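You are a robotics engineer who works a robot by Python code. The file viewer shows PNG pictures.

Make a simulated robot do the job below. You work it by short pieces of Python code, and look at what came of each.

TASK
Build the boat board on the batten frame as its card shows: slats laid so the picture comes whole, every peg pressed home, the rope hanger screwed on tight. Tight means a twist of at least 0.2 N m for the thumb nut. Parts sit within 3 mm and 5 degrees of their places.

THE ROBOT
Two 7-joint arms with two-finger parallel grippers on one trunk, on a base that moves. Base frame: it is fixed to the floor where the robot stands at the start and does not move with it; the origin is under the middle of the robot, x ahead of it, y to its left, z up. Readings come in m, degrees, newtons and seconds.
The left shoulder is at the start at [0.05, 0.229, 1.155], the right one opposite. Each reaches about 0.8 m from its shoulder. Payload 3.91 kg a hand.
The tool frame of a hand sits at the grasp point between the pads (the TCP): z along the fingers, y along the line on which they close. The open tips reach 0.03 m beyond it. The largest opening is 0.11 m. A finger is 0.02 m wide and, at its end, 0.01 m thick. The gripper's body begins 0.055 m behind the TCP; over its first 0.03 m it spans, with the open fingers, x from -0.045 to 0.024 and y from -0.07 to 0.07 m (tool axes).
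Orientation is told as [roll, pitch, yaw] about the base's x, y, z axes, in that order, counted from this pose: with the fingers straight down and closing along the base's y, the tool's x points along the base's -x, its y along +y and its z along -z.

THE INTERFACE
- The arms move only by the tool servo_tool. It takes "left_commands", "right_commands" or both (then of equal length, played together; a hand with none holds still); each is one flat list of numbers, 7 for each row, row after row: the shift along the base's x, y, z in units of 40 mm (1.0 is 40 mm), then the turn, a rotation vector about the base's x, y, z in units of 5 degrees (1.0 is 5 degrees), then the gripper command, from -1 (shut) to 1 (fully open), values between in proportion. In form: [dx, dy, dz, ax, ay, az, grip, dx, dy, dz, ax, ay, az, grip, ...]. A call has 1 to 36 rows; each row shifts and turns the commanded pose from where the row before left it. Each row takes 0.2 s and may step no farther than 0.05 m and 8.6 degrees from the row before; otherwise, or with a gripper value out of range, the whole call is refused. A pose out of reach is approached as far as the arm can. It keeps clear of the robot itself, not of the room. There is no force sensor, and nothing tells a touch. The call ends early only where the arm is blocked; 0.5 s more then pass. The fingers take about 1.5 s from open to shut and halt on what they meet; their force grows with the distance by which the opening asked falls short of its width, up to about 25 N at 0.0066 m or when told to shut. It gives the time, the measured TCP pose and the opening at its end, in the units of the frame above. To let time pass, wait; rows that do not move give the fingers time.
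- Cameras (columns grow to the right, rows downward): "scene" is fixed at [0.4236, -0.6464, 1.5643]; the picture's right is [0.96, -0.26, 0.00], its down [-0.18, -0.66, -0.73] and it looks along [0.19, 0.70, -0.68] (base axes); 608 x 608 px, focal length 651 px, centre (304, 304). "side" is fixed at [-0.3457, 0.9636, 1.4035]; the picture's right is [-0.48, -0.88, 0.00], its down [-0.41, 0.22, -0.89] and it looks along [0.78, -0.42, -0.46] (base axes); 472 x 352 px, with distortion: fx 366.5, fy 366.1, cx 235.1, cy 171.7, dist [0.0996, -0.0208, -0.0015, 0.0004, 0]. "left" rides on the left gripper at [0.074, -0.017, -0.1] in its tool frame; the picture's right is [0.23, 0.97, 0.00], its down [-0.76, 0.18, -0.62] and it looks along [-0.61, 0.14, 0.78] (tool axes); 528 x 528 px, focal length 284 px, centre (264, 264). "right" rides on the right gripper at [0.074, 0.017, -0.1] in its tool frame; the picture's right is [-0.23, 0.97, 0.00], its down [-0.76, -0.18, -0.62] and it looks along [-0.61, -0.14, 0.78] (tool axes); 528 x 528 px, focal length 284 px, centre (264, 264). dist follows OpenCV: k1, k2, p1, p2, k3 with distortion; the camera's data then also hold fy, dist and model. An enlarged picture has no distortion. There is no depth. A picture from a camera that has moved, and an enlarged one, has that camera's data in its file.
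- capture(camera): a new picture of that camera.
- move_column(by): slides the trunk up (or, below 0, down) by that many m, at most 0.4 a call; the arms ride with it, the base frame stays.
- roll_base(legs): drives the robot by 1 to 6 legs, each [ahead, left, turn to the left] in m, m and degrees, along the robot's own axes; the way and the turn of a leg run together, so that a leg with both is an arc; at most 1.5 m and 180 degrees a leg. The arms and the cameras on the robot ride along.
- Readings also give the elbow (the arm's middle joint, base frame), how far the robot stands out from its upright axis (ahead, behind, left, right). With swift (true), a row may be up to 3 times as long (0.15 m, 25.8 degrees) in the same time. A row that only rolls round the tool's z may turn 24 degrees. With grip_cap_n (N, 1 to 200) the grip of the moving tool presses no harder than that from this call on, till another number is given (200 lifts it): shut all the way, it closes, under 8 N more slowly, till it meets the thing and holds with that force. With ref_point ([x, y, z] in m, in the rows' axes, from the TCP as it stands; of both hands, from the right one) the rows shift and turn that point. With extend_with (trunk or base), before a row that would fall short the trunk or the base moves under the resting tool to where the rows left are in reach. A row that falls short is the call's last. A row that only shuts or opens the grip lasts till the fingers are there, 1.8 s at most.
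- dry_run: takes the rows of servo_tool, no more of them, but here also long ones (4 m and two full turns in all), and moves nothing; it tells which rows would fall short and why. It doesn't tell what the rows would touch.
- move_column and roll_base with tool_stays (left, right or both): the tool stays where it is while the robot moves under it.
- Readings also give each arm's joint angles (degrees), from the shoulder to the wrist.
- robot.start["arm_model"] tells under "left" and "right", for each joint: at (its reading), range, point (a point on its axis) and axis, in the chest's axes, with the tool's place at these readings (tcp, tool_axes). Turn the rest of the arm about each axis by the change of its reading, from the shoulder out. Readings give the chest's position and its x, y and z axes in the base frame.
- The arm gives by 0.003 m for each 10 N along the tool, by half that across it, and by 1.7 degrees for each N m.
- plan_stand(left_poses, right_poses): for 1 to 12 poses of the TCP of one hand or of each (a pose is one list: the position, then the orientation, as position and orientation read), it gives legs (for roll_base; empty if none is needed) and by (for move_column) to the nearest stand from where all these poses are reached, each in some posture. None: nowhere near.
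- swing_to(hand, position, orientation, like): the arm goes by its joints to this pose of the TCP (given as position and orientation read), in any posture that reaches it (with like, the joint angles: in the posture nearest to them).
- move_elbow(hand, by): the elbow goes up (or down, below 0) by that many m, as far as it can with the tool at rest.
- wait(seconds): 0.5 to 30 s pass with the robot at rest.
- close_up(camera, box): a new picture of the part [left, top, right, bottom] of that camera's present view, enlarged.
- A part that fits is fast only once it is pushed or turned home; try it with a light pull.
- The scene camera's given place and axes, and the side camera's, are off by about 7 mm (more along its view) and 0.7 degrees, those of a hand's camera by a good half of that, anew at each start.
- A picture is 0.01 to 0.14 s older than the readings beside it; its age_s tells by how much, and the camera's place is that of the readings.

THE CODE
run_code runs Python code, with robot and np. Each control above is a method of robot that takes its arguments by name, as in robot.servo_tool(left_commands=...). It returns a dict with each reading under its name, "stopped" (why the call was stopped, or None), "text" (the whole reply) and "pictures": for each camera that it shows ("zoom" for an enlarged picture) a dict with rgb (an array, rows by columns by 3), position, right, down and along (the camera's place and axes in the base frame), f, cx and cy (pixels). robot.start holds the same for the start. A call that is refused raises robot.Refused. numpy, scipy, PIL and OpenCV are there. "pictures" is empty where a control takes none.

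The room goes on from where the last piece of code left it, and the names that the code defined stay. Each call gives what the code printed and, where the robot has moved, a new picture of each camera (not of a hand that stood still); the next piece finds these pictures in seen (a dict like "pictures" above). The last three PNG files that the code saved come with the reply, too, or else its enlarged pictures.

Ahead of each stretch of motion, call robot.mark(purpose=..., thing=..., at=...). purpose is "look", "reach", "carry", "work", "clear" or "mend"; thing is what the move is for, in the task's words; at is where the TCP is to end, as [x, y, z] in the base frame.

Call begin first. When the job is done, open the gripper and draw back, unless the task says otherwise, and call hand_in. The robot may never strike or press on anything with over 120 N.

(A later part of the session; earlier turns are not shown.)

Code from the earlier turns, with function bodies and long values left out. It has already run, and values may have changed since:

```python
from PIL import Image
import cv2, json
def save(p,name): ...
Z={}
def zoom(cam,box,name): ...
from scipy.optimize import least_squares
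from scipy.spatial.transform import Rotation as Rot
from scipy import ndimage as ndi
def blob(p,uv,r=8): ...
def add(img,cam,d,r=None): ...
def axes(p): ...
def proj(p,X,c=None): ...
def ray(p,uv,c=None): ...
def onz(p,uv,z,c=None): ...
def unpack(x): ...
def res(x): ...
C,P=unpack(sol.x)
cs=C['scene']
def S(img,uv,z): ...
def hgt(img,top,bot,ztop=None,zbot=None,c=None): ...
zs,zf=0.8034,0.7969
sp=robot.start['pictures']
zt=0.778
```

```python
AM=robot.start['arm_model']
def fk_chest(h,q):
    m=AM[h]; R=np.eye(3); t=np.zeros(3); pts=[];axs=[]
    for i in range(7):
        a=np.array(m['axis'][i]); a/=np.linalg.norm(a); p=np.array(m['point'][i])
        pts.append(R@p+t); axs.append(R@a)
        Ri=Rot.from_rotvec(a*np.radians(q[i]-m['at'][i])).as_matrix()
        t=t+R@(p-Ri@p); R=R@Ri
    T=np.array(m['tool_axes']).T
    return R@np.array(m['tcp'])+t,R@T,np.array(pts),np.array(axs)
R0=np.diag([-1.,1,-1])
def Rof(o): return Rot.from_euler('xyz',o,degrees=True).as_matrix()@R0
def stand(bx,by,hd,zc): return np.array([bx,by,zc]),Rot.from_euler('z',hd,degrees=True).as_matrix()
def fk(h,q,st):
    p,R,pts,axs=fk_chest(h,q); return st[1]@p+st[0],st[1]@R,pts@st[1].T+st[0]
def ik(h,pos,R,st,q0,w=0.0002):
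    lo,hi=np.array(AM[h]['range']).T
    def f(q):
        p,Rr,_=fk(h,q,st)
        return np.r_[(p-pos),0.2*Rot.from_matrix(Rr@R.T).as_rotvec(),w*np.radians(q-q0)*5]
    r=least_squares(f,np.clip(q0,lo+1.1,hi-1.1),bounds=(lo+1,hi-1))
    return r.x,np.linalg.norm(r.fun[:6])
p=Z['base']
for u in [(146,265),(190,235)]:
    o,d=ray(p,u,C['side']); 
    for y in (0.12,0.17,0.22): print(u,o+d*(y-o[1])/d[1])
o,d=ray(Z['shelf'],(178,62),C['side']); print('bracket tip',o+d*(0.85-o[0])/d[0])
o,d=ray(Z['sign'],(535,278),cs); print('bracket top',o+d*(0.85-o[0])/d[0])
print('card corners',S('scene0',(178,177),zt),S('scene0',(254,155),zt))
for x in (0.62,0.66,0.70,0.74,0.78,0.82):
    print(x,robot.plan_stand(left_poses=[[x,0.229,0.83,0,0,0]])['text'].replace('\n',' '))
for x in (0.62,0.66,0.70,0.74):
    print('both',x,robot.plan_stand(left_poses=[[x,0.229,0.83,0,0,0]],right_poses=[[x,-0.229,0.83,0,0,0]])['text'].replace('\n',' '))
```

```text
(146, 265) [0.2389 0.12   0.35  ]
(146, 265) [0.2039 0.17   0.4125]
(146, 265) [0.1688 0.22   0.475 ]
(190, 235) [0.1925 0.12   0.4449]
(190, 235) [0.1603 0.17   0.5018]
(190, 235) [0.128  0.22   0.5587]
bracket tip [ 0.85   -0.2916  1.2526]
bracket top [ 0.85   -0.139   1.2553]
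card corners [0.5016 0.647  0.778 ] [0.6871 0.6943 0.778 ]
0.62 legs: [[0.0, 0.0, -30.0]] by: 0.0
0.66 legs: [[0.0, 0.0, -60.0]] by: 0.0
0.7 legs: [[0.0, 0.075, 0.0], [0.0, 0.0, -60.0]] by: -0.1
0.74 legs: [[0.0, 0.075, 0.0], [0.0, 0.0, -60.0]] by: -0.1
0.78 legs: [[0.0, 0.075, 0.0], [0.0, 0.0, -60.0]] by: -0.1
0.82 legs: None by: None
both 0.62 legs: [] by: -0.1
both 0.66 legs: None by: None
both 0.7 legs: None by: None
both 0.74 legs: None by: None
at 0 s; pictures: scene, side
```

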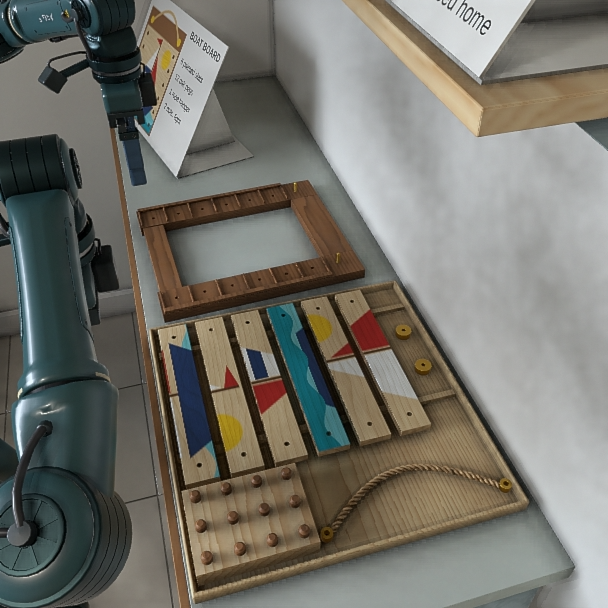

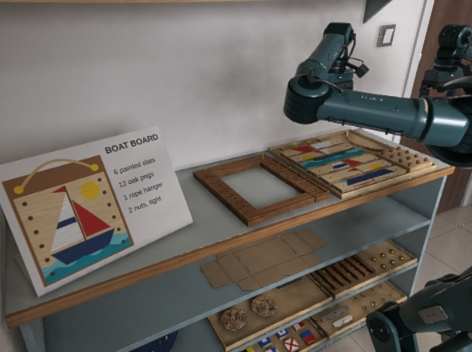

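```python
print('leg foot',onz(Z['base2'],(158,373),0.0,C['right']))
qs=np.array(robot.start['left_joint angles'])
tests={'s4':([.608,0,.83],90),'s6':([.731,0,.83],90),'s5':([.669,0,.83],270),'s1':([.424,0,.83],90),'slot0':([.435,.353,.83],90),'slot1':([.485,.355,.83],270),'slot5':([.687,.365,.83],90),
'p32':([.532,-.26,.84],0),'p00':([.41,-.176,.84],0),'f0R':([.441,.227,.85],45),'f5L':([.68,.49,.85],45),'f0L':([.43,.478,.85],45),'nut2':([.794,-.035,.815],45),'studL':([.732,.494,.85],90),'rope':([.688,-.19,.815],90),'ropeT':([.81,.37,.85],45)}
for stv in [(0.0,0.10,-60,1.055),(0.02,0.10,-60,1.075),(0.02,0.10,-70,1.075)]:
    st=stand(*stv); print(stv,'shoulder',st[1]@[0.05,0.229,0]+st[0])
    for k,(pos,yaw) in tests.items():
        best=None
        for q7 in (-120,0,120):
            q0=np.array([90,60,-80,90,-80,95,q7]); q,e=ik('left',np.array(pos),Rof([0,0,yaw]),st,q0)
            if best is None or e<best[1]-1e-4: best=(q,e)
        q,e=best
        print(' ',k,np.round(q),round(e,4),fk('left',q,st)[2][3])
zoom('scene',[315,455,417,557],'ropeA');zoom('scene',[420,430,522,532],'ropeB')
```

```text
leg foot [ 0.3795 -0.348   0.    ]
(0.0, 0.1, -60, 1.055) shoulder [0.2233 0.1712 1.055 ]
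  s4 [ 82.  85. -87. 100. -92.  85. -15.] 0.0 [0.5128 0.2838 1.049 ]
  s6 [ 83.  73. -86.  65. -90.  86. -38.] 0.0 [0.5295 0.2222 1.042 ]
  s5 [ 82.  80. -87.  84. -91.  85. 154.] 0.0 [0.5208 0.2603 1.046 ]
  s1 [ 80.  85. -88. 136. -96.  85.  21.] 0.0 [0.5118 0.2863 1.0479]
  slot0 [  -4.  146. -101.  133.   36.   18. -164.] 0.0002 [0.3949 0.2532 1.3006]
  slot1 [  -5.  144.  -95.  124. -157.  -22. -146.] 0.0 [0.4066 0.2534 1.292 ]
  slot5 [ 85. 120. -96.  77. -85.  81. -74.] 0.0 [0.3965 0.4289 1.0642]
  p32 [ 86.  38. -88.  67. -93.  89. -92.] 0.0 [0.5041 0.0394 1.0379]
  p00 [ 83.  51. -86. 107. -94.  90. -64.] 0.0 [0.5252 0.1018 1.0315]
  f0R [ 87. 143. -93. 143. -92.  85. -75.] 0.0047 [0.2792 0.4765 1.0669]
  f5L [  89.  122.  -94.   56.  -87.   87. -141.] 0.0 [0.3845 0.4367 1.0571]
  f0L [  22.  146. -118.  111.  -18.   31. -171.] 0.0207 [0.335  0.3537 1.2802]
  nut2 [  83.   49.  -88.   18.  -89.   85. -106.] 0.0001 [0.523  0.093  1.0305]
  studL [  89.  106.  -96.   27.  -84.   87. -109.] 0.0 [0.4546 0.3786 1.0536]
  rope [ 84.  40. -88.  37. -91.  85. -33.] 0.0 [0.5081 0.0498 1.0299]
  ropeT [  82.   82.  -86.    8.  -86.   87. -150.] 0.006 [0.5173 0.2712 1.0475]
(0.02, 0.1, -60, 1.075) shoulder [0.2433 0.1712 1.075 ]
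  s4 [ 80.  85. -89. 104. -93.  81. -11.] 0.0 [0.5315 0.287  1.0673]
  s6 [ 80.  75. -88.  71. -90.  83. -34.] 0.0 [0.547  0.2347 1.0591]
  s5 [ 80.  82. -88.  89. -91.  82. 158.] 0.0 [0.5385 0.2673 1.0641]
  s1 [  76.   83.  -89.  138. -101.   83.   26.] 0.0 [0.5354 0.2762 1.0619]
  slot0 [  14.  146. -107.  135.  -24.    9. -111.] 0.0001 [0.375  0.3214 1.3129]
  slot1 [  -3.  141.  -98.  127. -153.  -16. -152.] 0.0 [0.4299 0.2696 1.303 ]
  slot5 [ 85. 123. -99.  82. -85.  77. -72.] 0.0 [0.4025 0.4378 1.0847]
  p32 [ 84.  38. -88.  71. -94.  87. -88.] 0.0 [0.5237 0.0401 1.0484]
  p00 [ 81.  49. -87. 109. -97.  88. -60.] 0.0 [0.5422 0.0939 1.0405]
  f0R [ 82. 144. -98. 143. -93.  79. -76.] 0.017 [0.298  0.4756 1.1039]
  f5L [  90.  127.  -97.   63.  -87.   83. -139.] 0.0 [0.384  0.4481 1.0729]
  f0L [  25.  146. -122.  114.  -21.   26. -171.] 0.0179 [0.348  0.3647 1.2943]
  nut2 [ 80.  57. -87.  36. -89.  82. -96.] 0.0 [0.5506 0.1372 1.0441]
  studL [  91.  113. -100.   40.  -83.   84. -103.] 0.0 [0.4458 0.4067 1.0705]
  rope [ 82.  43. -88.  46. -92.  83. -27.] 0.0 [0.5334 0.0655 1.0408]
  ropeT [  79.   93.  -95.   28.  -75.   83. -140.] 0.0 [0.5148 0.3221 1.0722]
(0.02, 0.1, -70, 1.075) shoulder [0.2523 0.1313 1.075 ]
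  s4 [ 81. 103. -93. 110. -92.  78. -13.] 0.0 [0.5238 0.2822 1.0812]
  s6 [ 80.  92. -91.  78. -87.  80. -35.] 0.0 [0.5464 0.2313 1.0736]
  s5 [ 81.  99. -92.  95. -90.  79. 157.] 0.0 [0.534  0.2622 1.0787]
  s1 [  80.  101.  -96.  143. -100.   79.   23.] 0.0064 [0.529  0.2724 1.0796]
  slot0 [   0.  137. -124.  130. -116.  -25.  -18.] 0.0 [0.4594 0.2203 1.2888]
  slot1 [   9.  140. -119.  123. -150.  -20. -160.] 0.0 [0.4363 0.2476 1.2967]
  slot5 [  89.  136. -101.   79.  -87.   79.  -78.] 0.0 [0.3947 0.4074 1.0765]
  p32 [ 82.  56. -87.  83. -94.  86. -83.] 0.0 [0.5481 0.0396 1.0508]
  p00 [ 80.  65. -86. 118. -97.  87. -57.] 0.0 [0.5583 0.0849 1.0489]
  f0R [   2.  146.  -97.  143.   11.    5. -171.] 0.0206 [0.427  0.2063 1.3207]
  f5L [  92.  137.  -96.   55.  -88.   85. -147.] 0.0 [0.3915 0.4089 1.065 ]
  f0L [  22.  140. -146.  108. -149.  -33.  -43.] 0.0001 [0.4126 0.2993 1.2813]
  nut2 [ 77.  77. -88.  49. -85.  80. -93.] 0.0 [0.5618 0.1493 1.0555]
  studL [  95.  121.  -98.   27.  -88.   86. -113.] 0.0 [0.4647 0.3575 1.0595]
  rope [ 80.  63. -87.  61. -91.  82. -22.] 0.0 [0.557  0.0774 1.0473]
  ropeT [  98.  103. -107.   20.  -82.   85. -148.] 0.0001 [0.5227 0.2837 1.0624]
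at 0 s; pictures: ropeA.png, ropeB.png
```

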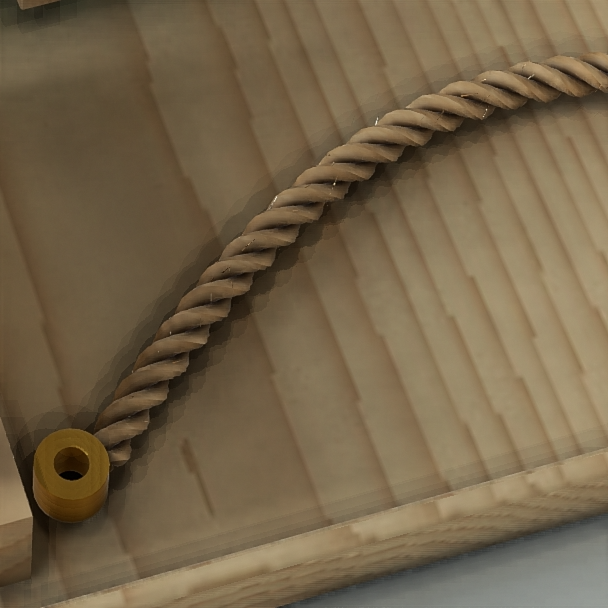

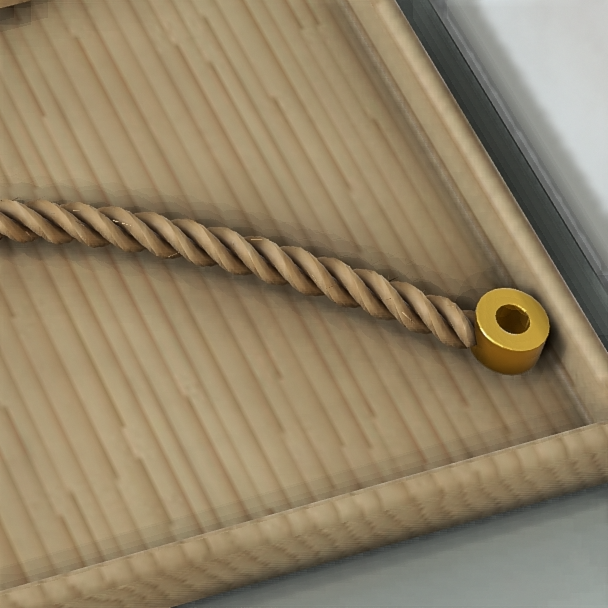

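```python
for stv in [(0.028,0.02,-35,1.155),(0.035,0.04,-42,1.155)]:
    st=stand(*stv); print(stv,'shoulder',st[1]@[0.05,0.229,0]+st[0])
    for k,(pos,yaw) in tests.items():
        best=None
        for q7 in (-120,0,120):
            q0=np.array([80,70,-85,90,-90,80,q7]); q,e=ik('left',np.array(pos),Rof([0,0,yaw]),st,q0)
            if best is None or e<best[1]-1e-4: best=(q,e)
        q,e=best
        print(' ',k,np.round(q),round(e,4),fk('left',q,st)[2][3])
r=robot.dry_run(left_commands=[0,-1,-1,0,0,3,0.]*2)
print(r)
```

```text
(0.028, 0.02, -35, 1.155) shoulder [0.2003 0.1789 1.155 ]
  s4 [  71.   54.  -87.   88. -101.   77.  -20.] 0.0 [0.4908 0.2679 1.0904]
  s6 [ 75.  39. -88.  47. -94.  77. -47.] 0.0 [0.504  0.1845 1.0897]
  s5 [ 72.  48. -85.  71. -99.  78. 148.] 0.0 [0.4977 0.2378 1.0871]
  s1 [  59.   57.  -83.  125. -115.   83.   13.] 0.0 [0.4738 0.2935 1.0624]
  slot0 [  76.  125. -113.  124. -104.   57.  -53.] 0.0 [0.2226 0.4873 1.1853]
  slot1 [ -35.  133.  -52.  115. -153.  -10. -147.] 0.0 [0.4387 0.3011 1.3122]
  slot5 [ 68.  85. -94.  64. -80.  67. -78.] 0.0 [0.4125 0.405  1.1361]
  p32 [  77.    9.  -91.   53.  -98.   80. -100.] 0.0 [0.4625 0.0272 1.0862]
  p00 [  73.   25.  -92.   98. -107.   84.  -71.] 0.0 [0.4911 0.1109 1.0694]
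  f0R [  72.  107. -103.  135. -109.   65.  -68.] 0.0 [0.3169 0.4663 1.1735]
  f5L [  65.   86.  -94.   42.  -69.   70. -147.] 0.0 [0.4066 0.4105 1.1367]
  f0L [  77.  134. -110.  107.  -89.   59. -129.] 0.0 [0.1727 0.4857 1.1955]
  nut2 [  75.   18.  -83.    8.  -95.   71. -111.] 0.0275 [0.4842 0.0767 1.0809]
  studL [  64.   67.  -78.    8.  -79.   76. -117.] 0.0126 [0.4628 0.3347 1.0974]
  rope [ 76.   2. -87.   8. -95.  74. -49.] 0.0134 [ 0.4408 -0.0028  1.0799]
  ropeT [  72.   55.  -82.    8.  -85.   74. -148.] 0.0278 [0.4917 0.2703 1.0981]
(0.035, 0.04, -42, 1.155) shoulder [0.2254 0.1767 1.155 ]
  s4 [  69.   63.  -87.   95. -101.   75.  -15.] 0.0 [0.515  0.2746 1.0999]
  s6 [ 73.  51. -88.  58. -94.  76. -40.] 0.0 [0.5285 0.2092 1.0954]
  s5 [ 70.  58. -86.  79. -98.  76. 153.] 0.0 [0.5212 0.2507 1.0958]
  s1 [  58.   63.  -84.  129. -116.   82.   19.] 0.0 [0.5046 0.2849 1.0724]
  slot0 [  79.  136. -118.  128. -107.   58.  -54.] 0.0 [0.2217 0.4859 1.1853]
  slot1 [ -23.  128.  -66.  119. -149.   -7. -154.] 0.0 [0.4529 0.3136 1.3162]
  slot5 [  70.   96. -100.   72.  -78.   62.  -75.] 0.0 [0.4237 0.4158 1.1561]
  p32 [ 77.  17. -91.  60. -98.  80. -94.] 0.0 [0.492  0.0327 1.0866]
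  p00 [  72.   30.  -91.  101. -107.   83.  -66.] 0.0 [0.5149 0.103  1.0699]
  f0R [  73.  116. -109.  139. -112.   63.  -66.] 0.0 [0.3309 0.4676 1.183 ]
  f5L [  75.   99. -109.   53.  -67.   66. -144.] 0.0 [0.41   0.4266 1.1562]
  f0L [  77.  145. -114.  110.  -90.   57. -130.] 0.0 [0.1776 0.4798 1.2034]
  nut2 [  75.   25.  -84.    8.  -91.   74. -111.] 0.01 [0.5079 0.0718 1.0797]
  studL [  52.   80.  -83.   18.  -62.   75. -114.] 0.0 [0.4718 0.3606 1.1106]
  rope [ 75.  12. -88.  18. -93.  76. -42.] 0.0001 [0.4771 0.0116 1.0783]
  ropeT [  68.   62.  -79.    8.  -82.   77. -149.] 0.011 [0.5151 0.2728 1.0973]
{'stopped': None, 'text': 'every row is in reach', 'every row is in reach': '', 'pictures': {}}
at 0 s; pictures: scene, side
```

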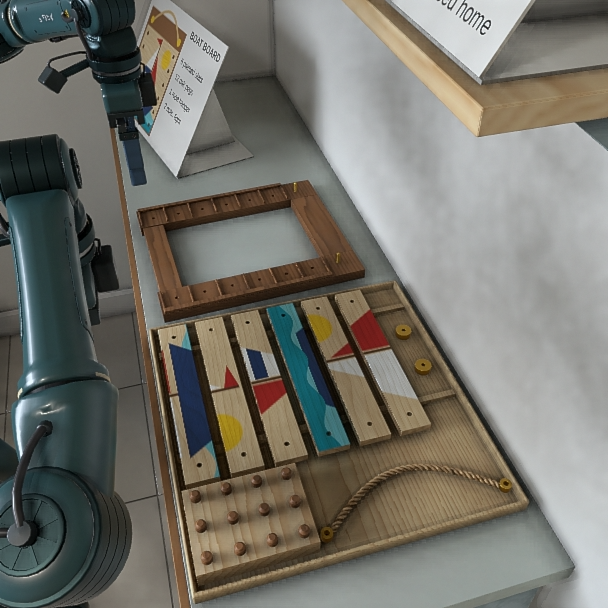

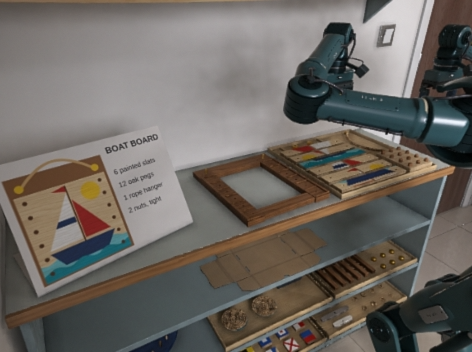

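```python
SZ={'scene':608,'left':528,'right':528}
CUR={'scene':sp['scene'],'left':sp['left'],'right':sp['right']}
POSE={'left':0,'right':1}; NP=[2]; PINFO={0:robot.start,1:robot.start}
def shot(cam,X,zf=6.):
    p=CUR[cam]; uv=proj(p,X,C[cam]); n=SZ[cam]; h=int(np.ceil(n/zf/2))
    if not(4<uv[0]<n-4 and 4<uv[1]<n-4): return None
    u=int(np.clip(round(uv[0]),h,n-h)); v=int(np.clip(round(uv[1]),h,n-h))
    return robot.close_up(camera=cam,box=[u-h,v-h,u+h,v+h])['pictures']['zoom']
def rect(p,c,X,half=0.012,n=160):
    # top view: up = +x, left = +y
    s=(np.arange(n)-(n-1)/2)*(2*half/n)
    G=np.stack([X[0]-s[:,None]+0*s[None,:],X[1]-s[None,:]+0*s[:,None],np.full((n,n),X[2])],-1)
    uv=proj(p,G.reshape(-1,3),c).reshape(n,n,2)-0.5
    return cv2.remap(p['rgb'],uv[...,0].astype(np.float32),uv[...,1].astype(np.float32),cv2.INTER_CUBIC)
def circ(p,c,X,r,search=0.004,sign=1,rtol=0.15):
    half=r*1.6+search; n=int(2*half/0.0001); im=rect(p,c,X,half,n); px=2*half/n
    g=cv2.GaussianBlur(im.astype(np.float32),(0,0),1.5)
    if sign: g=np.log(g.mean(2)+15)[...,None]
    th=np.linspace(0,2*np.pi,60,endpoint=False); cs_,sn=np.cos(th),np.sin(th)
    gx=cv2.Sobel(g,cv2.CV_32F,1,0).reshape(n,n,-1)/8; gy=cv2.Sobel(g,cv2.CV_32F,0,1).reshape(n,n,-1)/8
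    def rad(x,y,R,order=1):
        xs=x[...,None]+R*cs_; ys=y[...,None]+R*sn
        d=np.stack([ndi.map_coordinates(gx[...,k],[ys,xs],order=order,mode='nearest')*cs_+ndi.map_coordinates(gy[...,k],[ys,xs],order=order,mode='nearest')*sn for k in range(g.shape[2])],-1)
        d=d[...,0]*sign if sign else np.linalg.norm(d,axis=-1)
        return np.sqrt(np.clip(d,0,None)).mean(-1)
    m=int(search/px); a=np.arange(-m,m+1,2.)+(n-1)/2; xx,yy=np.meshgrid(a,a)
    best=(-1,)
    for R in np.linspace(1-rtol,1+rtol,5)*r/px:
        s=rad(xx,yy,R,0); i=np.unravel_index(s.argmax(),s.shape)
        if s[i]>best[0]: best=(s[i],xx[i],yy[i],R)
    from scipy.optimize import minimize
    o=minimize(lambda v:-rad(np.array(v[0]),np.array(v[1]),v[2]),best[1:],method='Nelder-Mead',options=dict(xatol=.05,fatol=1e-6,initial_simplex=np.array(best[1:])+np.r_[np.zeros((1,3)),np.eye(3)]))
    x,y,R=o.x
    Y=np.array([X[0]-(y-(n-1)/2)*px,X[1]-(x-(n-1)/2)*px,X[2]])
    v=im.copy(); cv2.circle(v,(int(x*16),int(y*16)),int(R*16),(0,255,0),1,cv2.LINE_AA,4)
    return Y,R*px,-o.fun,cv2.resize(v,(110,110),interpolation=cv2.INTER_AREA)
def montage(ims,name,cols=8):
    if not ims: ims=[np.zeros((20,20,3),np.uint8)]
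    h,w=ims[0].shape[:2]; rows=(len(ims)+cols-1)//cols
    M=np.zeros((rows*h,min(cols,len(ims))*w,3),np.uint8)
    for i,m in enumerate(ims): M[i//cols*h:i//cols*h+h,i%cols*w:i%cols*w+w]=m
    Image.fromarray(M).save(name+'.png')
OB=[]; RAD={'s':0.004,'f':0.0033,'p':0.0038}
def meas(cam,keys,search=0.004,rec=True,verbose=True):
    ims=[];out={}
    for k in keys:
        p=shot(cam,P[k])
        if p is None: continue
        Y,R,sc,v=circ(p,C[cam],P[k],RAD[k[0]],search,sign=1 if k[0]!='p' else 0)
        cv2.putText(v,cam[0]+k,(2,12),0,0.42,(255,255,0),1); ims.append(v); out[k]=Y
        if rec: OB.append(dict(cam=cam,k=k,p={a:b for a,b in p.items() if a!='rgb'},uv=proj(p,Y,C[cam]),pose=POSE.get(cam,-1)))
        if verbose: print(cam,k,Y,np.round((Y-P[k])[:2]*1000,1),round(R*2000,1),round(sc,3))
    return ims,out
SK=[f's{i}{e}' for e in 'LR' for i in range(1,7)]; FK=[f'f{i}{e}' for e in 'LR' for i in range(6)]; PK=[f'p{i}{j}' for j in range(3) for i in range(4)]
ims=meas('scene',SK+FK+PK)[0]
ims+=meas('left',['s1L','s2L','s3L','s4L','s5L','s5R','s6R']+[k for k in FK if k not in('f3L','f4L')])[0]
ims+=meas('right',['s1R','s2R','s3R','s4R','s5R','s1L','s2L','s3L','f2R','f3R','f4R'])[0]
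montage(ims,'m')
```

```text
scene s1L [0.4232 0.1256 0.8034] [-0.6 -0.3] 7.4 0.391
scene s2L [0.4846 0.126  0.8034] [-0.3 -0.3] 7.4 0.377
scene s3L [0.5462 0.1264 0.8034] [ 0.  -0.2] 7.3 0.405
scene s4L [0.6077 0.1264 0.8034] [ 0.3 -0.5] 6.9 0.281
scene s5L [0.6693 0.1272 0.8034] [0.3 0.2] 7.5 0.359
scene s6L [0.731  0.1275 0.8034] [0.2 0.4] 7.4 0.396
scene s1R [ 0.4234 -0.1254  0.8034] [-2.1 -0.1] 7.4 0.429
scene s2R [ 0.4849 -0.1251  0.8034] [-1.8 -0.3] 7.6 0.387
scene s3R [ 0.5465 -0.1249  0.8034] [-0.7 -0.7] 7.5 0.383
scene s4R [ 0.608  -0.1245  0.8034] [-0.3 -0.6] 7.9 0.318
scene s5R [ 0.6698 -0.1245  0.8034] [-0.1 -0.6] 7.5 0.365
scene s6R [ 0.7315 -0.1242  0.8034] [ 0.1 -0.1] 7.5 0.385
scene f0L [0.4295 0.4776 0.7969] [ 0.5 -0.2] 6.1 0.398
scene f1L [0.4798 0.4803 0.7969] [ 0.5 -0.1] 6.1 0.392
scene f2L [0.5301 0.4829 0.7969] [0.6 0.1] 6.1 0.382
scene f3L [0.5805 0.4856 0.7969] [ 0.4 -0.3] 6.1 0.376
scene f4L [0.6308 0.4883 0.7969] [ 0.2 -0.1] 6.1 0.352
scene f5L [0.6812 0.491  0.7969] [0.6 0.2] 6.1 0.372
scene f0R [0.441  0.2274 0.7969] [-0.2  0.1] 6.1 0.429
scene f1R [0.4914 0.23   0.7969] [0.2 0.1] 6.1 0.433
scene f2R [0.5418 0.2325 0.7969] [0.1 0. ] 6.1 0.415
scene f3R [0.5921 0.2351 0.7969] [0.2 0.1] 6.1 0.43
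scene f4R [0.6426 0.2377 0.7969] [0.4 0.3] 6.1 0.409
scene f5R [0.6931 0.2403 0.7969] [0.2 0.5] 6.1 0.434
scene p00 [ 0.4103 -0.1766  0.8192] [-0.8 -0.2] 8.0 3.092
scene p10 [ 0.4508 -0.1764  0.8192] [-0.2 -0.4] 8.0 2.858
scene p20 [ 0.4914 -0.1762  0.8192] [-0.2 -0.3] 8.0 2.59
scene p30 [ 0.532  -0.1761  0.8192] [-0.4 -0.2] 8.0 2.334
scene p01 [ 0.4103 -0.219   0.8192] [-0.4 -0.3] 8.0 3.603
scene p11 [ 0.4509 -0.2189  0.8192] [-0.3 -0.5] 8.0 3.21
scene p21 [ 0.4914 -0.2187  0.8192] [-0.3 -0.5] 8.0 2.671
scene p31 [ 0.532  -0.2186  0.8192] [-0.5 -0.3] 8.0 2.574
scene p02 [ 0.4103 -0.2615  0.8192] [-0.4 -0.2] 8.0 3.393
scene p12 [ 0.4509 -0.2614  0.8192] [-0.4 -0.6] 8.0 3.565
scene p22 [ 0.4915 -0.2613  0.8192] [-0.2 -0.4] 8.0 3.303
scene p32 [ 0.5321 -0.2611  0.8192] [-0.3 -0.3] 8.0 2.89
left s1L [0.4239 0.1263 0.8034] [0.2 0.3] 7.3 0.391
left s2L [0.4851 0.1265 0.8034] [0.2 0.2] 7.4 0.354
left s3L [0.5464 0.1268 0.8034] [0.3 0.1] 7.3 0.372
left s4L [0.6075 0.1272 0.8034] [0.1 0.3] 6.8 0.252
left s5L [0.6691 0.1272 0.8034] [0.1 0.1] 7.3 0.305
left s5R [ 0.6702 -0.124   0.8034] [ 0.4 -0.2] 7.3 0.314
left s6R [ 0.7317 -0.1238  0.8034] [0.3 0.2] 7.2 0.304
left f0L [0.4292 0.478  0.7969] [0.2 0.2] 6.1 0.406
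left f1L [0.4794 0.4805 0.7969] [0.1 0.2] 6.1 0.405
left f2L [0.5296 0.4831 0.7969] [0.1 0.2] 6.0 0.37
left f5L [0.6805 0.4906 0.7969] [-0.1 -0.2] 5.9 0.333
left f0R [0.4415 0.2273 0.7969] [0.3 0. ] 6.1 0.396
left f1R [0.4917 0.2297 0.7969] [ 0.5 -0.1] 6.0 0.412
left f2R [0.542  0.2322 0.7969] [ 0.3 -0.4] 6.0 0.401
left f3R [0.5923 0.2346 0.7969] [ 0.3 -0.4] 6.0 0.378
left f4R [0.6426 0.2371 0.7969] [ 0.4 -0.4] 5.9 0.371
left f5R [0.6929 0.2395 0.7969] [ 0.  -0.3] 5.9 0.352
right s1R [ 0.4264 -0.1252  0.8034] [0.9 0.1] 7.2 0.366
right s2R [ 0.4874 -0.1247  0.8034] [0.7 0.1] 7.3 0.321
right s3R [ 0.5484 -0.1242  0.8034] [1.2 0.1] 7.1 0.334
right s4R [ 0.6093 -0.1237  0.8034] [1.  0.3] 7.1 0.256
right s5R [ 0.6701 -0.1232  0.8034] [0.3 0.6] 7.1 0.285
right s1L [0.4244 0.1258 0.8034] [ 0.6 -0.2] 7.3 0.35
right s2L [0.4855 0.1262 0.8034] [ 0.6 -0.1] 7.3 0.327
right s3L [0.5466 0.1265 0.8034] [ 0.4 -0.2] 7.2 0.337
right f2R [0.5419 0.2325 0.7969] [ 0.3 -0.1] 6.0 0.328
right f3R [0.5919 0.2349 0.7969] [-0.  -0.1] 6.0 0.313
right f4R [0.6419 0.2374 0.7969] [-0.4 -0.1] 5.9 0.306
at 0 s; pictures: m.png
```

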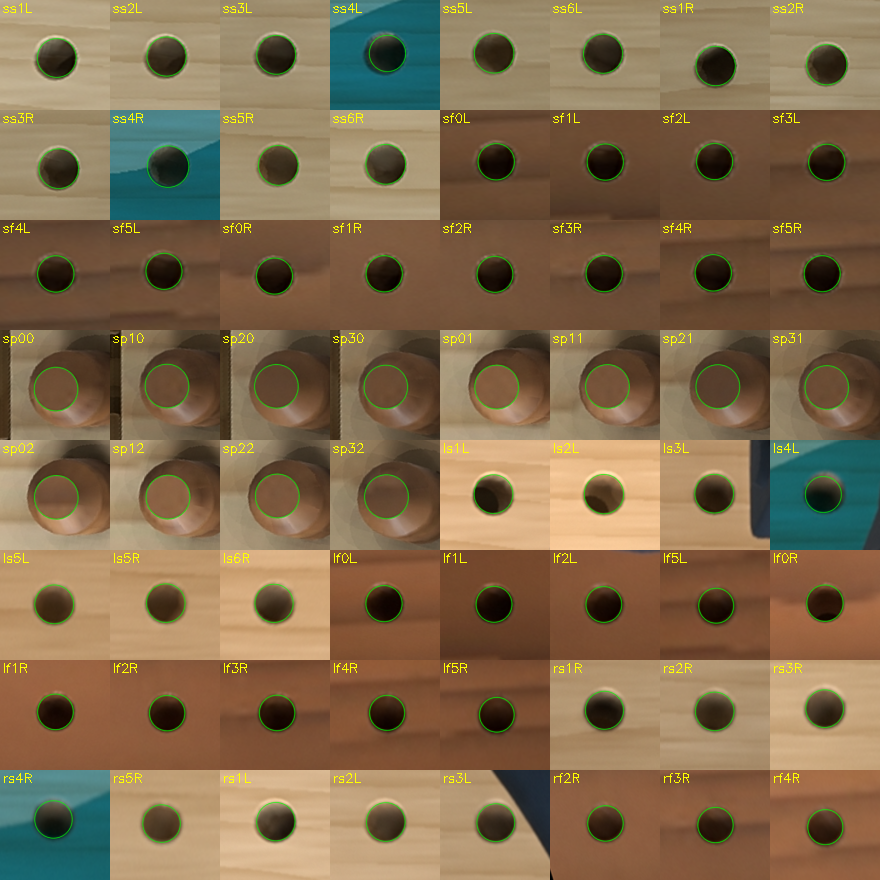

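```python
LAST={}
def upd(r,cams_=('left',)):
    global LAST
    LAST=r
    for c in cams_:
        CUR[c]=robot.capture(camera=c)['pictures'][c]
        POSE[c]=NP[0]; PINFO[NP[0]]={k:v for k,v in r.items() if k!='pictures'}; NP[0]+=1
def show(r):
    print('t',r['time_s'],'stopped',r['stopped'],r['left_position'],r['left_orientation'],'gap',r['left_finger_gap'],'q',r['left_joint angles'],'elbow',r['left_elbow'])
robot.mark(purpose='reach',thing='sea slat',at=[0.506,-0.025,1.094])
r=robot.roll_base(legs=[[0.021,0.028,-35]])
print(r['text'])
upd(r,('left','right'))
print({k:v for k,v in CUR['left'].items() if k!='rgb'})
```

```text
time_s: 2.3
left_position: [0.5057, -0.0275, 1.0942]
left_orientation: [-0.1, 0.0, -35.4]
left_finger_gap: 0.1102
left_joint angles: [99.9, 53.8, -78.1, 108.4, -77.8, 106.8, -123.0]
left_elbow: [0.4982, 0.2579, 1.1929]
right_position: [0.2376, -0.263, 1.0726]
right_orientation: [0.1, 0.0, -35.5]
right_finger_gap: 0.1098
right_joint angles: [85.7, 33.3, -63.0, 122.7, -79.2, 112.6, -89.3]
right_elbow: [0.0651, -0.4759, 1.1443]
trunk travel left (down, up): [-0.375, 0.128]
robot x, y, heading: [0.0283, 0.0209, -35.4]
stands out: [0.464, 0.295, 0.534, 0.453]
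chest position: [0.0279, 0.0194, 1.1552]
chest axes: [[0.8153, -0.579, 0.0001], [0.579, 0.8153, 0.0001], [-0.0002, 0.0, 1.0]]
{'position': array([0.4351, 0.0016, 1.1945]), 'right': array([0.3783, 0.9256, 0.0005]), 'down': array([ 0.724 , -0.2962,  0.623 ]), 'along': array([ 0.5769, -0.2353, -0.7822]), 'f': 283.5, 'cx': 264.0, 'cy': 264.0, 'age_s': 0.032}
at 2 s; pictures: scene, right, left, side
```

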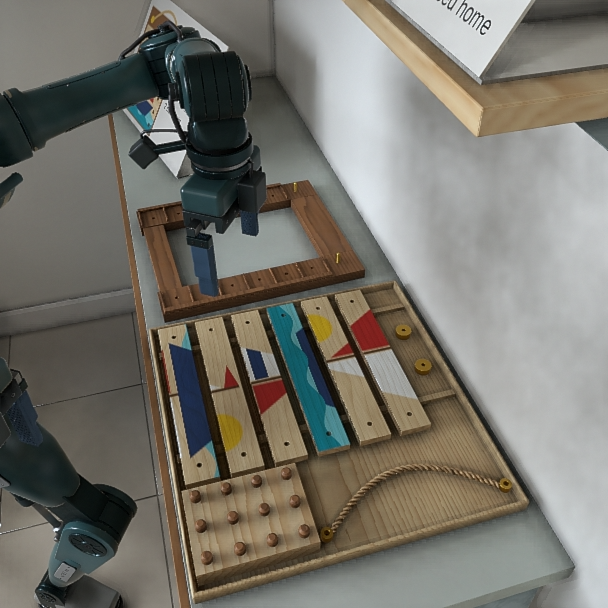

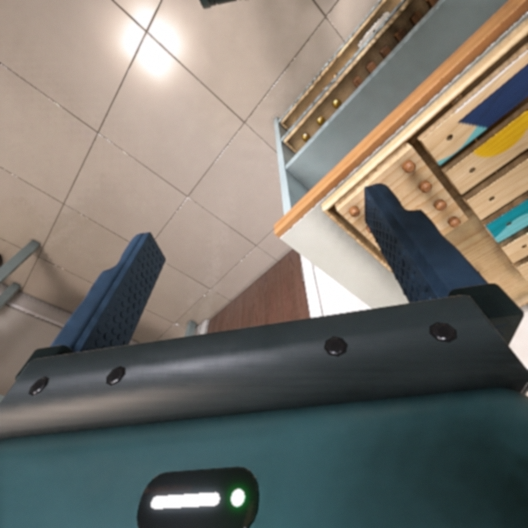

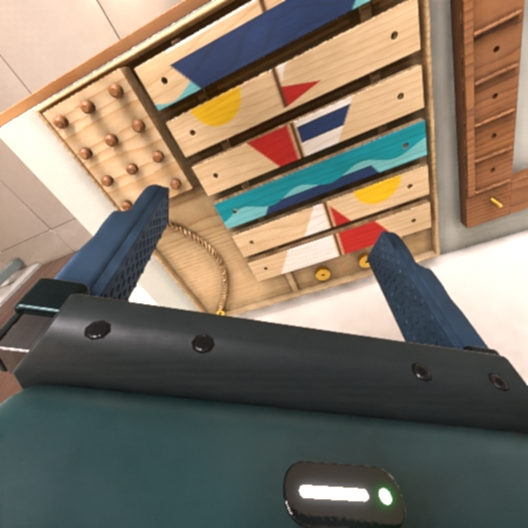

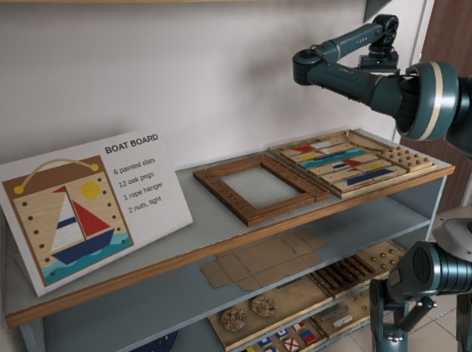

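```python
ims=meas('left',[k for k in SK if k!='s1L']+['f2R','f3R','f4R','f5R']+[k for k in PK if k!='p32'],verbose=False)[0]
ims+=meas('right',['s1R','s2R','s3R','p00','p10','p20','p30','p02'],verbose=False)[0]
montage(ims,'m')
def tcp_read(r,h='left'): return np.array(r[h+'_position']),Rof(r[h+'_orientation'])
def tcp_fk(r,h='left'):
    st=(np.array(r['chest position']),np.array(r['chest axes']).T); p,R,_=fk(h,r[h+'_joint angles'],st); return p,R
def cmp(r,p,h='left'):
    for nm,(t,R) in (('read',tcp_read(r,h)),('fk',tcp_fk(r,h))):
        print(nm,t,'cam in tool',R.T@(p['position']-t),(axes(p)@R).ravel())
cmp(robot.start,sp['left']);cmp(LAST,CUR['left'])
cmp(robot.start,sp['right'],'right');cmp(LAST,CUR['right'],'right')
for i in range(3): print(robot.capture(camera='left')['pictures']['left']['position'])
```

```text
read [0.417  0.2377 1.0936] cam in tool [ 0.0758 -0.0156 -0.0998] [ 0.2275  0.9738  0.0048 -0.7605  0.1808 -0.6237 -0.6083  0.1382  0.7817]
fk [0.4175 0.2383 1.0939] cam in tool [ 0.076  -0.0165 -0.0997] [ 0.2278  0.9737  0.0026 -0.7622  0.1801 -0.6219 -0.606   0.1397  0.7832]
read [ 0.5057 -0.0275  1.0942] cam in tool [ 0.0744 -0.0174 -0.1003] [ 0.2278  0.9736 -0.0022 -0.7617  0.1769 -0.6233 -0.6066  0.1438  0.782 ]
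fk [ 0.5062 -0.028   1.0944] cam in tool [ 0.075  -0.0171 -0.1002] [ 0.2278  0.9736 -0.0005 -0.7624  0.1781 -0.622  -0.6056  0.1422  0.783 ]
read [ 0.3345 -0.1083  1.0717] cam in tool [ 0.0726  0.0177 -0.1011] [-0.2276  0.9738  0.0017 -0.7625 -0.1772 -0.6222 -0.6056 -0.1429  0.7829]
fk [ 0.335  -0.1086  1.0722] cam in tool [ 0.0732  0.018  -0.1005] [-0.2297  0.9733 -0.0005 -0.7616 -0.18   -0.6226 -0.6061 -0.1426  0.7826]
read [ 0.2376 -0.263   1.0726] cam in tool [ 0.0731  0.0186 -0.1005] [-0.2259  0.9742  0.0008 -0.7618 -0.1761 -0.6234 -0.607  -0.1415  0.782 ]
fk [ 0.2381 -0.2631  1.0727] cam in tool [ 0.0736  0.0184 -0.1003] [-0.2283  0.9736 -0.0012 -0.7608 -0.1791 -0.6237 -0.6073 -0.1415  0.7818]
[0.4351 0.0016 1.1945]
[0.4351 0.0016 1.1945]
[0.4351 0.0016 1.1945]
at 2 s; pictures: m.png
```

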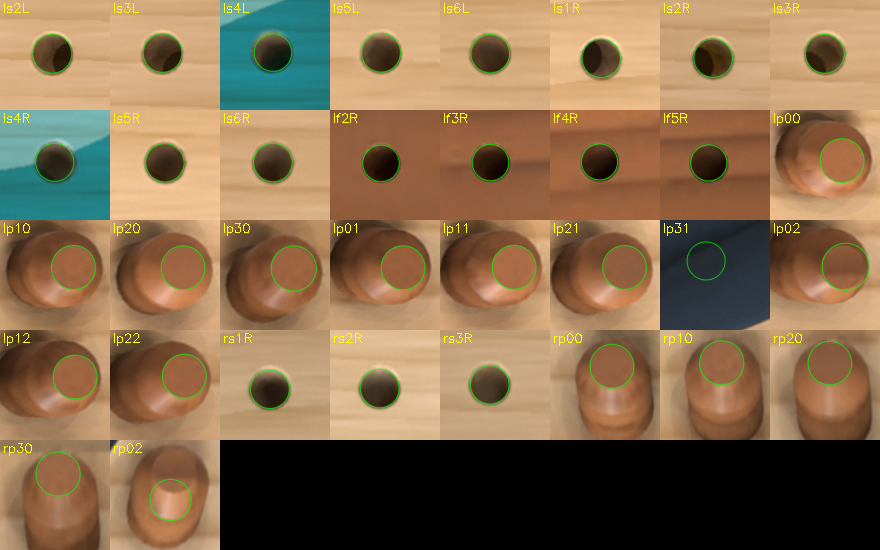

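```python
OB=[o for o in OB if not((o['cam']=='left' and o['k'] in('p31','p02')) or (o['cam']=='right' and o['k']=='p02'))]
def orth(A):
    U,_,V=np.linalg.svd(A); return U@V
MNT={'left':(np.array([0.0742,-0.0174,-0.1]),orth(np.array([[0.2285,0.9735,0],[-0.7619,0.1788,-0.6225],[-0.606,0.1422,0.7826]]))),
     'right':(np.array([0.0742,0.0174,-0.1]),orth(np.array([[-0.2285,0.9735,0],[-0.7619,-0.1788,-0.6225],[-0.606,-0.1422,0.7826]])))}
def tool_avg(r,p,h='left'):
    t1,R1=tcp_read(r,h); t2,R2=tcp_fk(r,h)
    R3=orth(axes(p)).T@MNT[h][1]
    R=orth(R1+R2+R3); t3=np.array(p['position'])-R@MNT[h][0]
    return 0.4*t1+0.3*t2+0.3*t3,R
TP={}
def setcam(p,T,h):
    t,R=T; A=MNT[h][1]@R.T
    p=dict(p); p['position']=t+R@MNT[h][0]; p['right'],p['down'],p['along']=A; return p
for o in OB:
    if o['cam']!='scene':
        if o['pose'] not in TP: TP[o['pose']]=tool_avg(PINFO[o['pose']],o['p'],o['cam'])
        o['p']=setcam(o['p'],TP[o['pose']],o['cam'])
for c in('left','right'): CUR[c]=setcam(CUR[c],TP[POSE[c]],c)
def upd(r,cams_=('left',)):
    global LAST
    LAST=r
    for c in cams_:
        p=robot.capture(camera=c)['pictures'][c]
        POSE[c]=NP[0]; PINFO[NP[0]]={k:v for k,v in r.items() if k!='pictures'}
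        TP[NP[0]]=tool_avg(r,p,c); CUR[c]=setcam(p,TP[NP[0]],c); NP[0]+=1
def fixp(p,cam): return p if cam=='scene' else setcam(p,TP[POSE[cam]],cam)
_shot0=shot
def shot(cam,X,zf=6.):
    p=_shot0(cam,X,zf); return None if p is None else fixp(p,cam)
DP={}  # pose corrections (dt, drot) in the base frame
def corr(p,pose):
    if pose not in DP: return p
    d=DP[pose]; t=TP[pose][0]; Rr=Rot.from_rotvec(d[3:]).as_matrix(); p=dict(p)
    p['position']=t+d[:3]+Rr@(p['position']-t)
    for k in('right','down','along'): p[k]=Rr@p[k]
    return p
EXTRA=[]
def ba(verbose=True):
    keys=sorted({o['k'] for o in OB}); zg=sorted({k[0] for k in keys}); poses=sorted({o['pose'] for o in OB if o['cam']!='scene'}); cm=['scene','left','right']
    n1=18; n2=n1+len(zg); n3=n2+2*len(keys)
    x0=np.r_[np.concatenate([C[c] for c in cm]),[np.mean([P[k][2] for k in keys if k[0]==g]) for g in zg],np.concatenate([P[k][:2] for k in keys]),np.concatenate([DP.get(i,np.zeros(6)) for i in poses])]
    ci=np.array([cm.index(o['cam']) for o in OB]); ki=np.array([keys.index(o['k']) for o in OB]); zi=np.array([zg.index(o['k'][0]) for o in OB])
    pi=np.array([poses.index(o['pose']) if o['cam']!='scene' else len(poses) for o in OB])
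    A=np.array([axes(o['p']) for o in OB]); pos=np.array([o['p']['position'] for o in OB]); tt=np.array([TP[o['pose']][0] if o['cam']!='scene' else np.zeros(3) for o in OB])
    nuv=np.array([(o['uv']-[o['p']['cx'],o['p']['cy']])/o['p']['f'] for o in OB])
    sg=np.array([(0.00015 if o['cam']=='scene' else 0.00012)*(2 if o['k'][0]=='p' or o['k'][:2] in('s4','t0') else 1) for o in OB])
    def rr(x):
        Cc=x[:18].reshape(3,6)[ci]; X=np.c_[x[n2:n3].reshape(-1,2)[ki],x[n1:n2][zi]]
        D=np.r_[x[n3:].reshape(-1,6),np.zeros((1,6))][pi]
        X=Rot.from_rotvec(-D[:,3:]).apply(X-tt-D[:,:3])+tt
        q=Rot.from_rotvec(Cc[:,3:]).apply(np.einsum('nij,nj->ni',A,X-pos)-Cc[:,:3])
        return (q[:,:2]/q[:,2:]-nuv)*q[:,2:]
    def f(x):
        e=rr(x)/sg[:,None]; e=e/(1+(e/2.5)**2)**0.25
        Cc=x[:18].reshape(3,6); s=np.array([1,.55,.55])[:,None]*np.r_[[0.005]*3,[np.radians(.5)]*3]
        D=x[n3:].reshape(-1,6)/np.r_[[0.00035]*3,[np.radians(.07)]*3]
        return np.concatenate([e.ravel(),(Cc/s).ravel(),D.ravel()]+[g(Cc[1]) for g in EXTRA])
    s=least_squares(f,x0,x_scale=0.001); x=s.x
    for i,c in enumerate(cm): C[c]=x[6*i:6*i+6].copy()
    for i,k in enumerate(keys): P[k]=np.r_[x[n2+2*i:n2+2*i+2],x[n1+zg.index(k[0])]]
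    for i,k in enumerate(poses): DP[k]=x[n3+6*i:n3+6*i+6].copy()
    sd=np.sqrt(np.diag(np.linalg.inv(s.jac.T@s.jac)))*1000; e=rr(x)*1000
    if verbose:
        for i,c in enumerate(cm): print(c,C[c][:3]*1000,np.degrees(C[c][3:]),'sd',np.round(sd[6*i:6*i+3],2))
        print('z',dict(zip(zg,np.round(x[n1:n2],4))),np.round(sd[n1:n2],2),'xy sd',np.round(sd[n2:n2+2],2),'rms mm',e.std())
        for o,ee in zip(OB,e):
            if np.abs(ee).max()>0.5: print('  out',o['cam'],o['pose'],o['k'],ee)
        for k in poses[-4:]: print('  pose',k,np.round(DP[k][:3]*1000,2),np.round(np.degrees(DP[k][3:]),2))
ba()
for k in SK+FK+PK: print(k,P[k])
```

```text
scene [ 3.2939 -3.4636  1.722 ] [-0.2649 -0.3221 -0.4397] sd [2.69 1.81 3.17]
left [-2.7749  0.687   0.5277] [ 0.0127  0.1441 -0.2681] sd [1.36 1.67 1.83]
right [ 4.8993 -0.2712  0.3304] [ 0.2452 -0.0484  0.3195] sd [0.9  1.4  1.67]
z {'f': np.float64(0.7961), 'p': np.float64(0.8213), 's': np.float64(0.8019)} [2.69 2.61 2.67] xy sd [2.21 2.65] rms mm 0.03660999725163908
  pose 0 [-0.01  0.01  0.16] [ 0.   -0.01 -0.  ]
  pose 1 [-0.06  0.1   0.07] [ 0.   -0.02  0.03]
  pose 2 [-0.01 -0.06 -0.16] [ 0.01  0.   -0.01]
  pose 3 [ 0.05 -0.06 -0.08] [-0.02  0.02 -0.01]
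s1L [0.4255 0.1289 0.8019]
s2L [0.4871 0.1292 0.8019]
s3L [0.5487 0.1295 0.8019]
s4L [0.6102 0.1298 0.8019]
s5L [0.6719 0.1301 0.8019]
s6L [0.7335 0.1304 0.8019]
s1R [ 0.4267 -0.1235  0.8019]
s2R [ 0.4883 -0.1233  0.8019]
s3R [ 0.5499 -0.1229  0.8019]
s4R [ 0.6115 -0.1226  0.8019]
s5R [ 0.6732 -0.1224  0.8019]
s6R [ 0.7349 -0.1221  0.8019]
f0L [0.4303 0.4825 0.7961]
f1L [0.4807 0.485  0.7961]
f2L [0.5312 0.4875 0.7961]
f3L [0.5816 0.49   0.7961]
f4L [0.632  0.4925 0.7961]
f5L [0.6825 0.4951 0.7961]
f0R [0.4429 0.2305 0.7961]
f1R [0.4933 0.233  0.7961]
f2R [0.5437 0.2355 0.7961]
f3R [0.5942 0.238  0.7961]
f4R [0.6447 0.2405 0.7961]
f5R [0.6951 0.243  0.7961]
p00 [ 0.4139 -0.1772  0.8213]
p10 [ 0.4543 -0.177   0.8213]
p20 [ 0.4947 -0.1768  0.8213]
p30 [ 0.5351 -0.1766  0.8213]
p01 [ 0.4141 -0.2196  0.8213]
p11 [ 0.4545 -0.2194  0.8213]
p21 [ 0.4949 -0.2192  0.8213]
p31 [ 0.5353 -0.219   0.8213]
p02 [ 0.4143 -0.262   0.8213]
p12 [ 0.4547 -0.2618  0.8213]
p22 [ 0.4951 -0.2616  0.8213]
p32 [ 0.5355 -0.2614  0.8213]
at 2 s; pictures: none, as the robot has not moved
```

```python
def tshot(Xt,zf=6.):
    t,R=TP[POSE['left']]; return shot('left',t+R@np.array(Xt),zf)
def toolcam(p):
    p=dict(p); p['position']=MNT['left'][0]; p['right'],p['down'],p['along']=MNT['left'][1]; return p
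FT={}
FT['openA']=toolcam(tshot([0.0,0.057,0.025]));FT['openB']=toolcam(tshot([0.0,-0.057,0.025]))
t,R=TP[POSE['left']]; t=t+DP[POSE['left']][:3]
e=Rot.from_matrix(R@R0.T).as_euler('xyz',degrees=True)
CMD=np.r_[t,e,0.11]   # x y z roll pitch yaw gap
print(CMD)
def W(pos=None,yaw=None,gap=None,rp=None,base=None):
    w=(CMD if base is None else base).copy()
    if pos is not None: w[:3]=pos
    if rp is not None: w[3:5]=rp
    if yaw is not None: w[5]=yaw
    if gap is not None: w[6]=gap
    return w
def plan(wps,v=0.04,w=8.0,blend=0.35,ramp=2.0):
    pts=[CMD.copy()]+[np.array(x,float) for x in wps]
    dense=[pts[0]]
    for i in range(1,len(pts)):
        if i<len(pts)-1 and blend>0:
            a=pts[i]+blend*(pts[i-1]-pts[i]); b=pts[i]+blend*(pts[i+1]-pts[i])
            la=np.linalg.norm((a-pts[i])[:3]); lb=np.linalg.norm((b-pts[i])[:3]); m=min(la,lb)*1.5+1e-9
            if la>m: a=pts[i]+(a-pts[i])*m/la
            if lb>m: b=pts[i]+(b-pts[i])*m/lb
            for s in np.linspace(0,1,12): dense.append((1-s)**2*a+2*s*(1-s)*pts[i]+s*s*b)
        else: dense.append(pts[i])
    D=np.array(dense); d=np.diff(D,axis=0)
    ds=np.maximum(np.linalg.norm(d[:,:3],axis=1)/v,np.linalg.norm(d[:,3:6],axis=1)/w)+1e-9
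    s=np.r_[0,np.cumsum(ds)]; L=s[-1]
    n=1
    while True:
        k=np.arange(n)+1; sp_=np.minimum(1,np.minimum(k,n+1-k)/(ramp+1))
        if sp_.sum()>=L: break
        n+=1
    u=np.cumsum(sp_)/sp_.sum()*L
    return np.array([np.interp(u,s,D[:,j]) for j in range(7)]).T
def rows_of(Q,start=None):
    prev=CMD if start is None else start; out=[]
    for q in Q:
        rv=Rot.from_matrix(Rof(q[3:6])@Rof(prev[3:6]).T).as_rotvec(degrees=True)
        out+=list((q[:3]-prev[:3])/0.04)+list(rv/5)+[float(np.clip(q[6]/0.055-1,-1,1))]; prev=q
    return [float(x) for x in out]
LOG=[]
def play(Q,quiet=False,**kw):
    global CMD
    Q=np.array(Q)
    for i in range(0,len(Q),36):
        r=robot.servo_tool(left_commands=rows_of(Q[i:i+36]),**kw)
        CMD=Q[i:i+36][-1].copy()
        if r['stopped']: print('STOPPED',r['text']); break
    upd(r); t,R=TP[POSE['left']]
    er=Rot.from_matrix(R@Rof(CMD[3:6]).T).as_rotvec(degrees=True)
    LOG.append((POSE['left'],CMD.copy()))
    if not quiet: print(f"t={r['time_s']} n={len(Q)} pos={t} err_mm={np.round((t-CMD[:3])*1000,1)} err_deg={np.round(er,2)} gap={r['left_finger_gap']} q={r['left_joint angles']}")
    if r['stopped']: raise RuntimeError('stopped')
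    return r
def dry(Q):
    Q=np.array(Q)
    if len(Q)>36: Q=Q[np.unique(np.r_[np.linspace(0,len(Q)-1,36).round().astype(int)])]
    return robot.dry_run(left_commands=rows_of(Q))['text']
def go(wps,v=0.04,w=8.0,blend=0.35,ramp=2.0,check=True,quiet=False,**kw):
    Q=plan(wps,v,w,blend,ramp)
    if check:
        d=dry(Q)
        if 'every row is in reach' not in d: print(d); raise RuntimeError('reach')
    return play(Q,quiet=quiet,**kw)
c4=(P['s4L']+P['s4R'])/2
robot.mark(purpose='reach',thing='sea slat',at=[c4[0],c4[1],0.828])
r=go([W([c4[0],c4[1],0.94],90.3,0.052,rp=[0,0])])
print(r['text'])
FT['midA']=toolcam(tshot([0.0,0.028,0.025]));FT['midB']=toolcam(tshot([0.0,-0.028,0.025])); FT['midgap']=r['left_finger_gap']
montage([FT[k]['rgb'] for k in('openB','openA','midB','midA')],'m',2)
```

```text
[  0.5058  -0.0276   1.0942  -0.016   -0.0328 -35.4124   0.11  ]
t=6.1 n=18 pos=[0.6121 0.0048 0.9398] err_mm=[ 1.2  1.2 -0.2] err_deg=[0.08 0.21 0.09] gap=0.0515 q=[86.2, 58.5, -89.2, 93.6, -92.0, 87.8, -19.1]
time_s: 6.1
left_position: [0.6134, 0.0037, 0.94]
left_orientation: [0.2, -0.2, 90.5]
left_finger_gap: 0.0515
left_joint angles: [86.2, 58.5, -89.2, 93.6, -92.0, 87.8, -19.1]
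left_elbow: [0.4943, 0.2814, 1.1415]
right_position: [0.2379, -0.263, 1.0727]
right_orientation: [0.1, 0.0, -35.5]
right_finger_gap: 0.1098
right_joint angles: [85.8, 33.3, -62.9, 122.6, -79.1, 112.7, -89.3]
right_elbow: [0.066, -0.4802, 1.146]
left joints allow a turn about the tool's z of: [150.0, -190.0]
trunk travel left (down, up): [-0.375, 0.128]
robot x, y, heading: [0.0283, 0.0209, -35.4]
stands out: [0.568, 0.295, 0.545, 0.452]
chest position: [0.0278, 0.0199, 1.1548]
chest axes: [[0.8151, -0.5794, -0.0001], [0.5794, 0.8151, 0.0], [0.0001, 0.0, 1.0]]
at 6 s; pictures: scene, left, side, m.png
```

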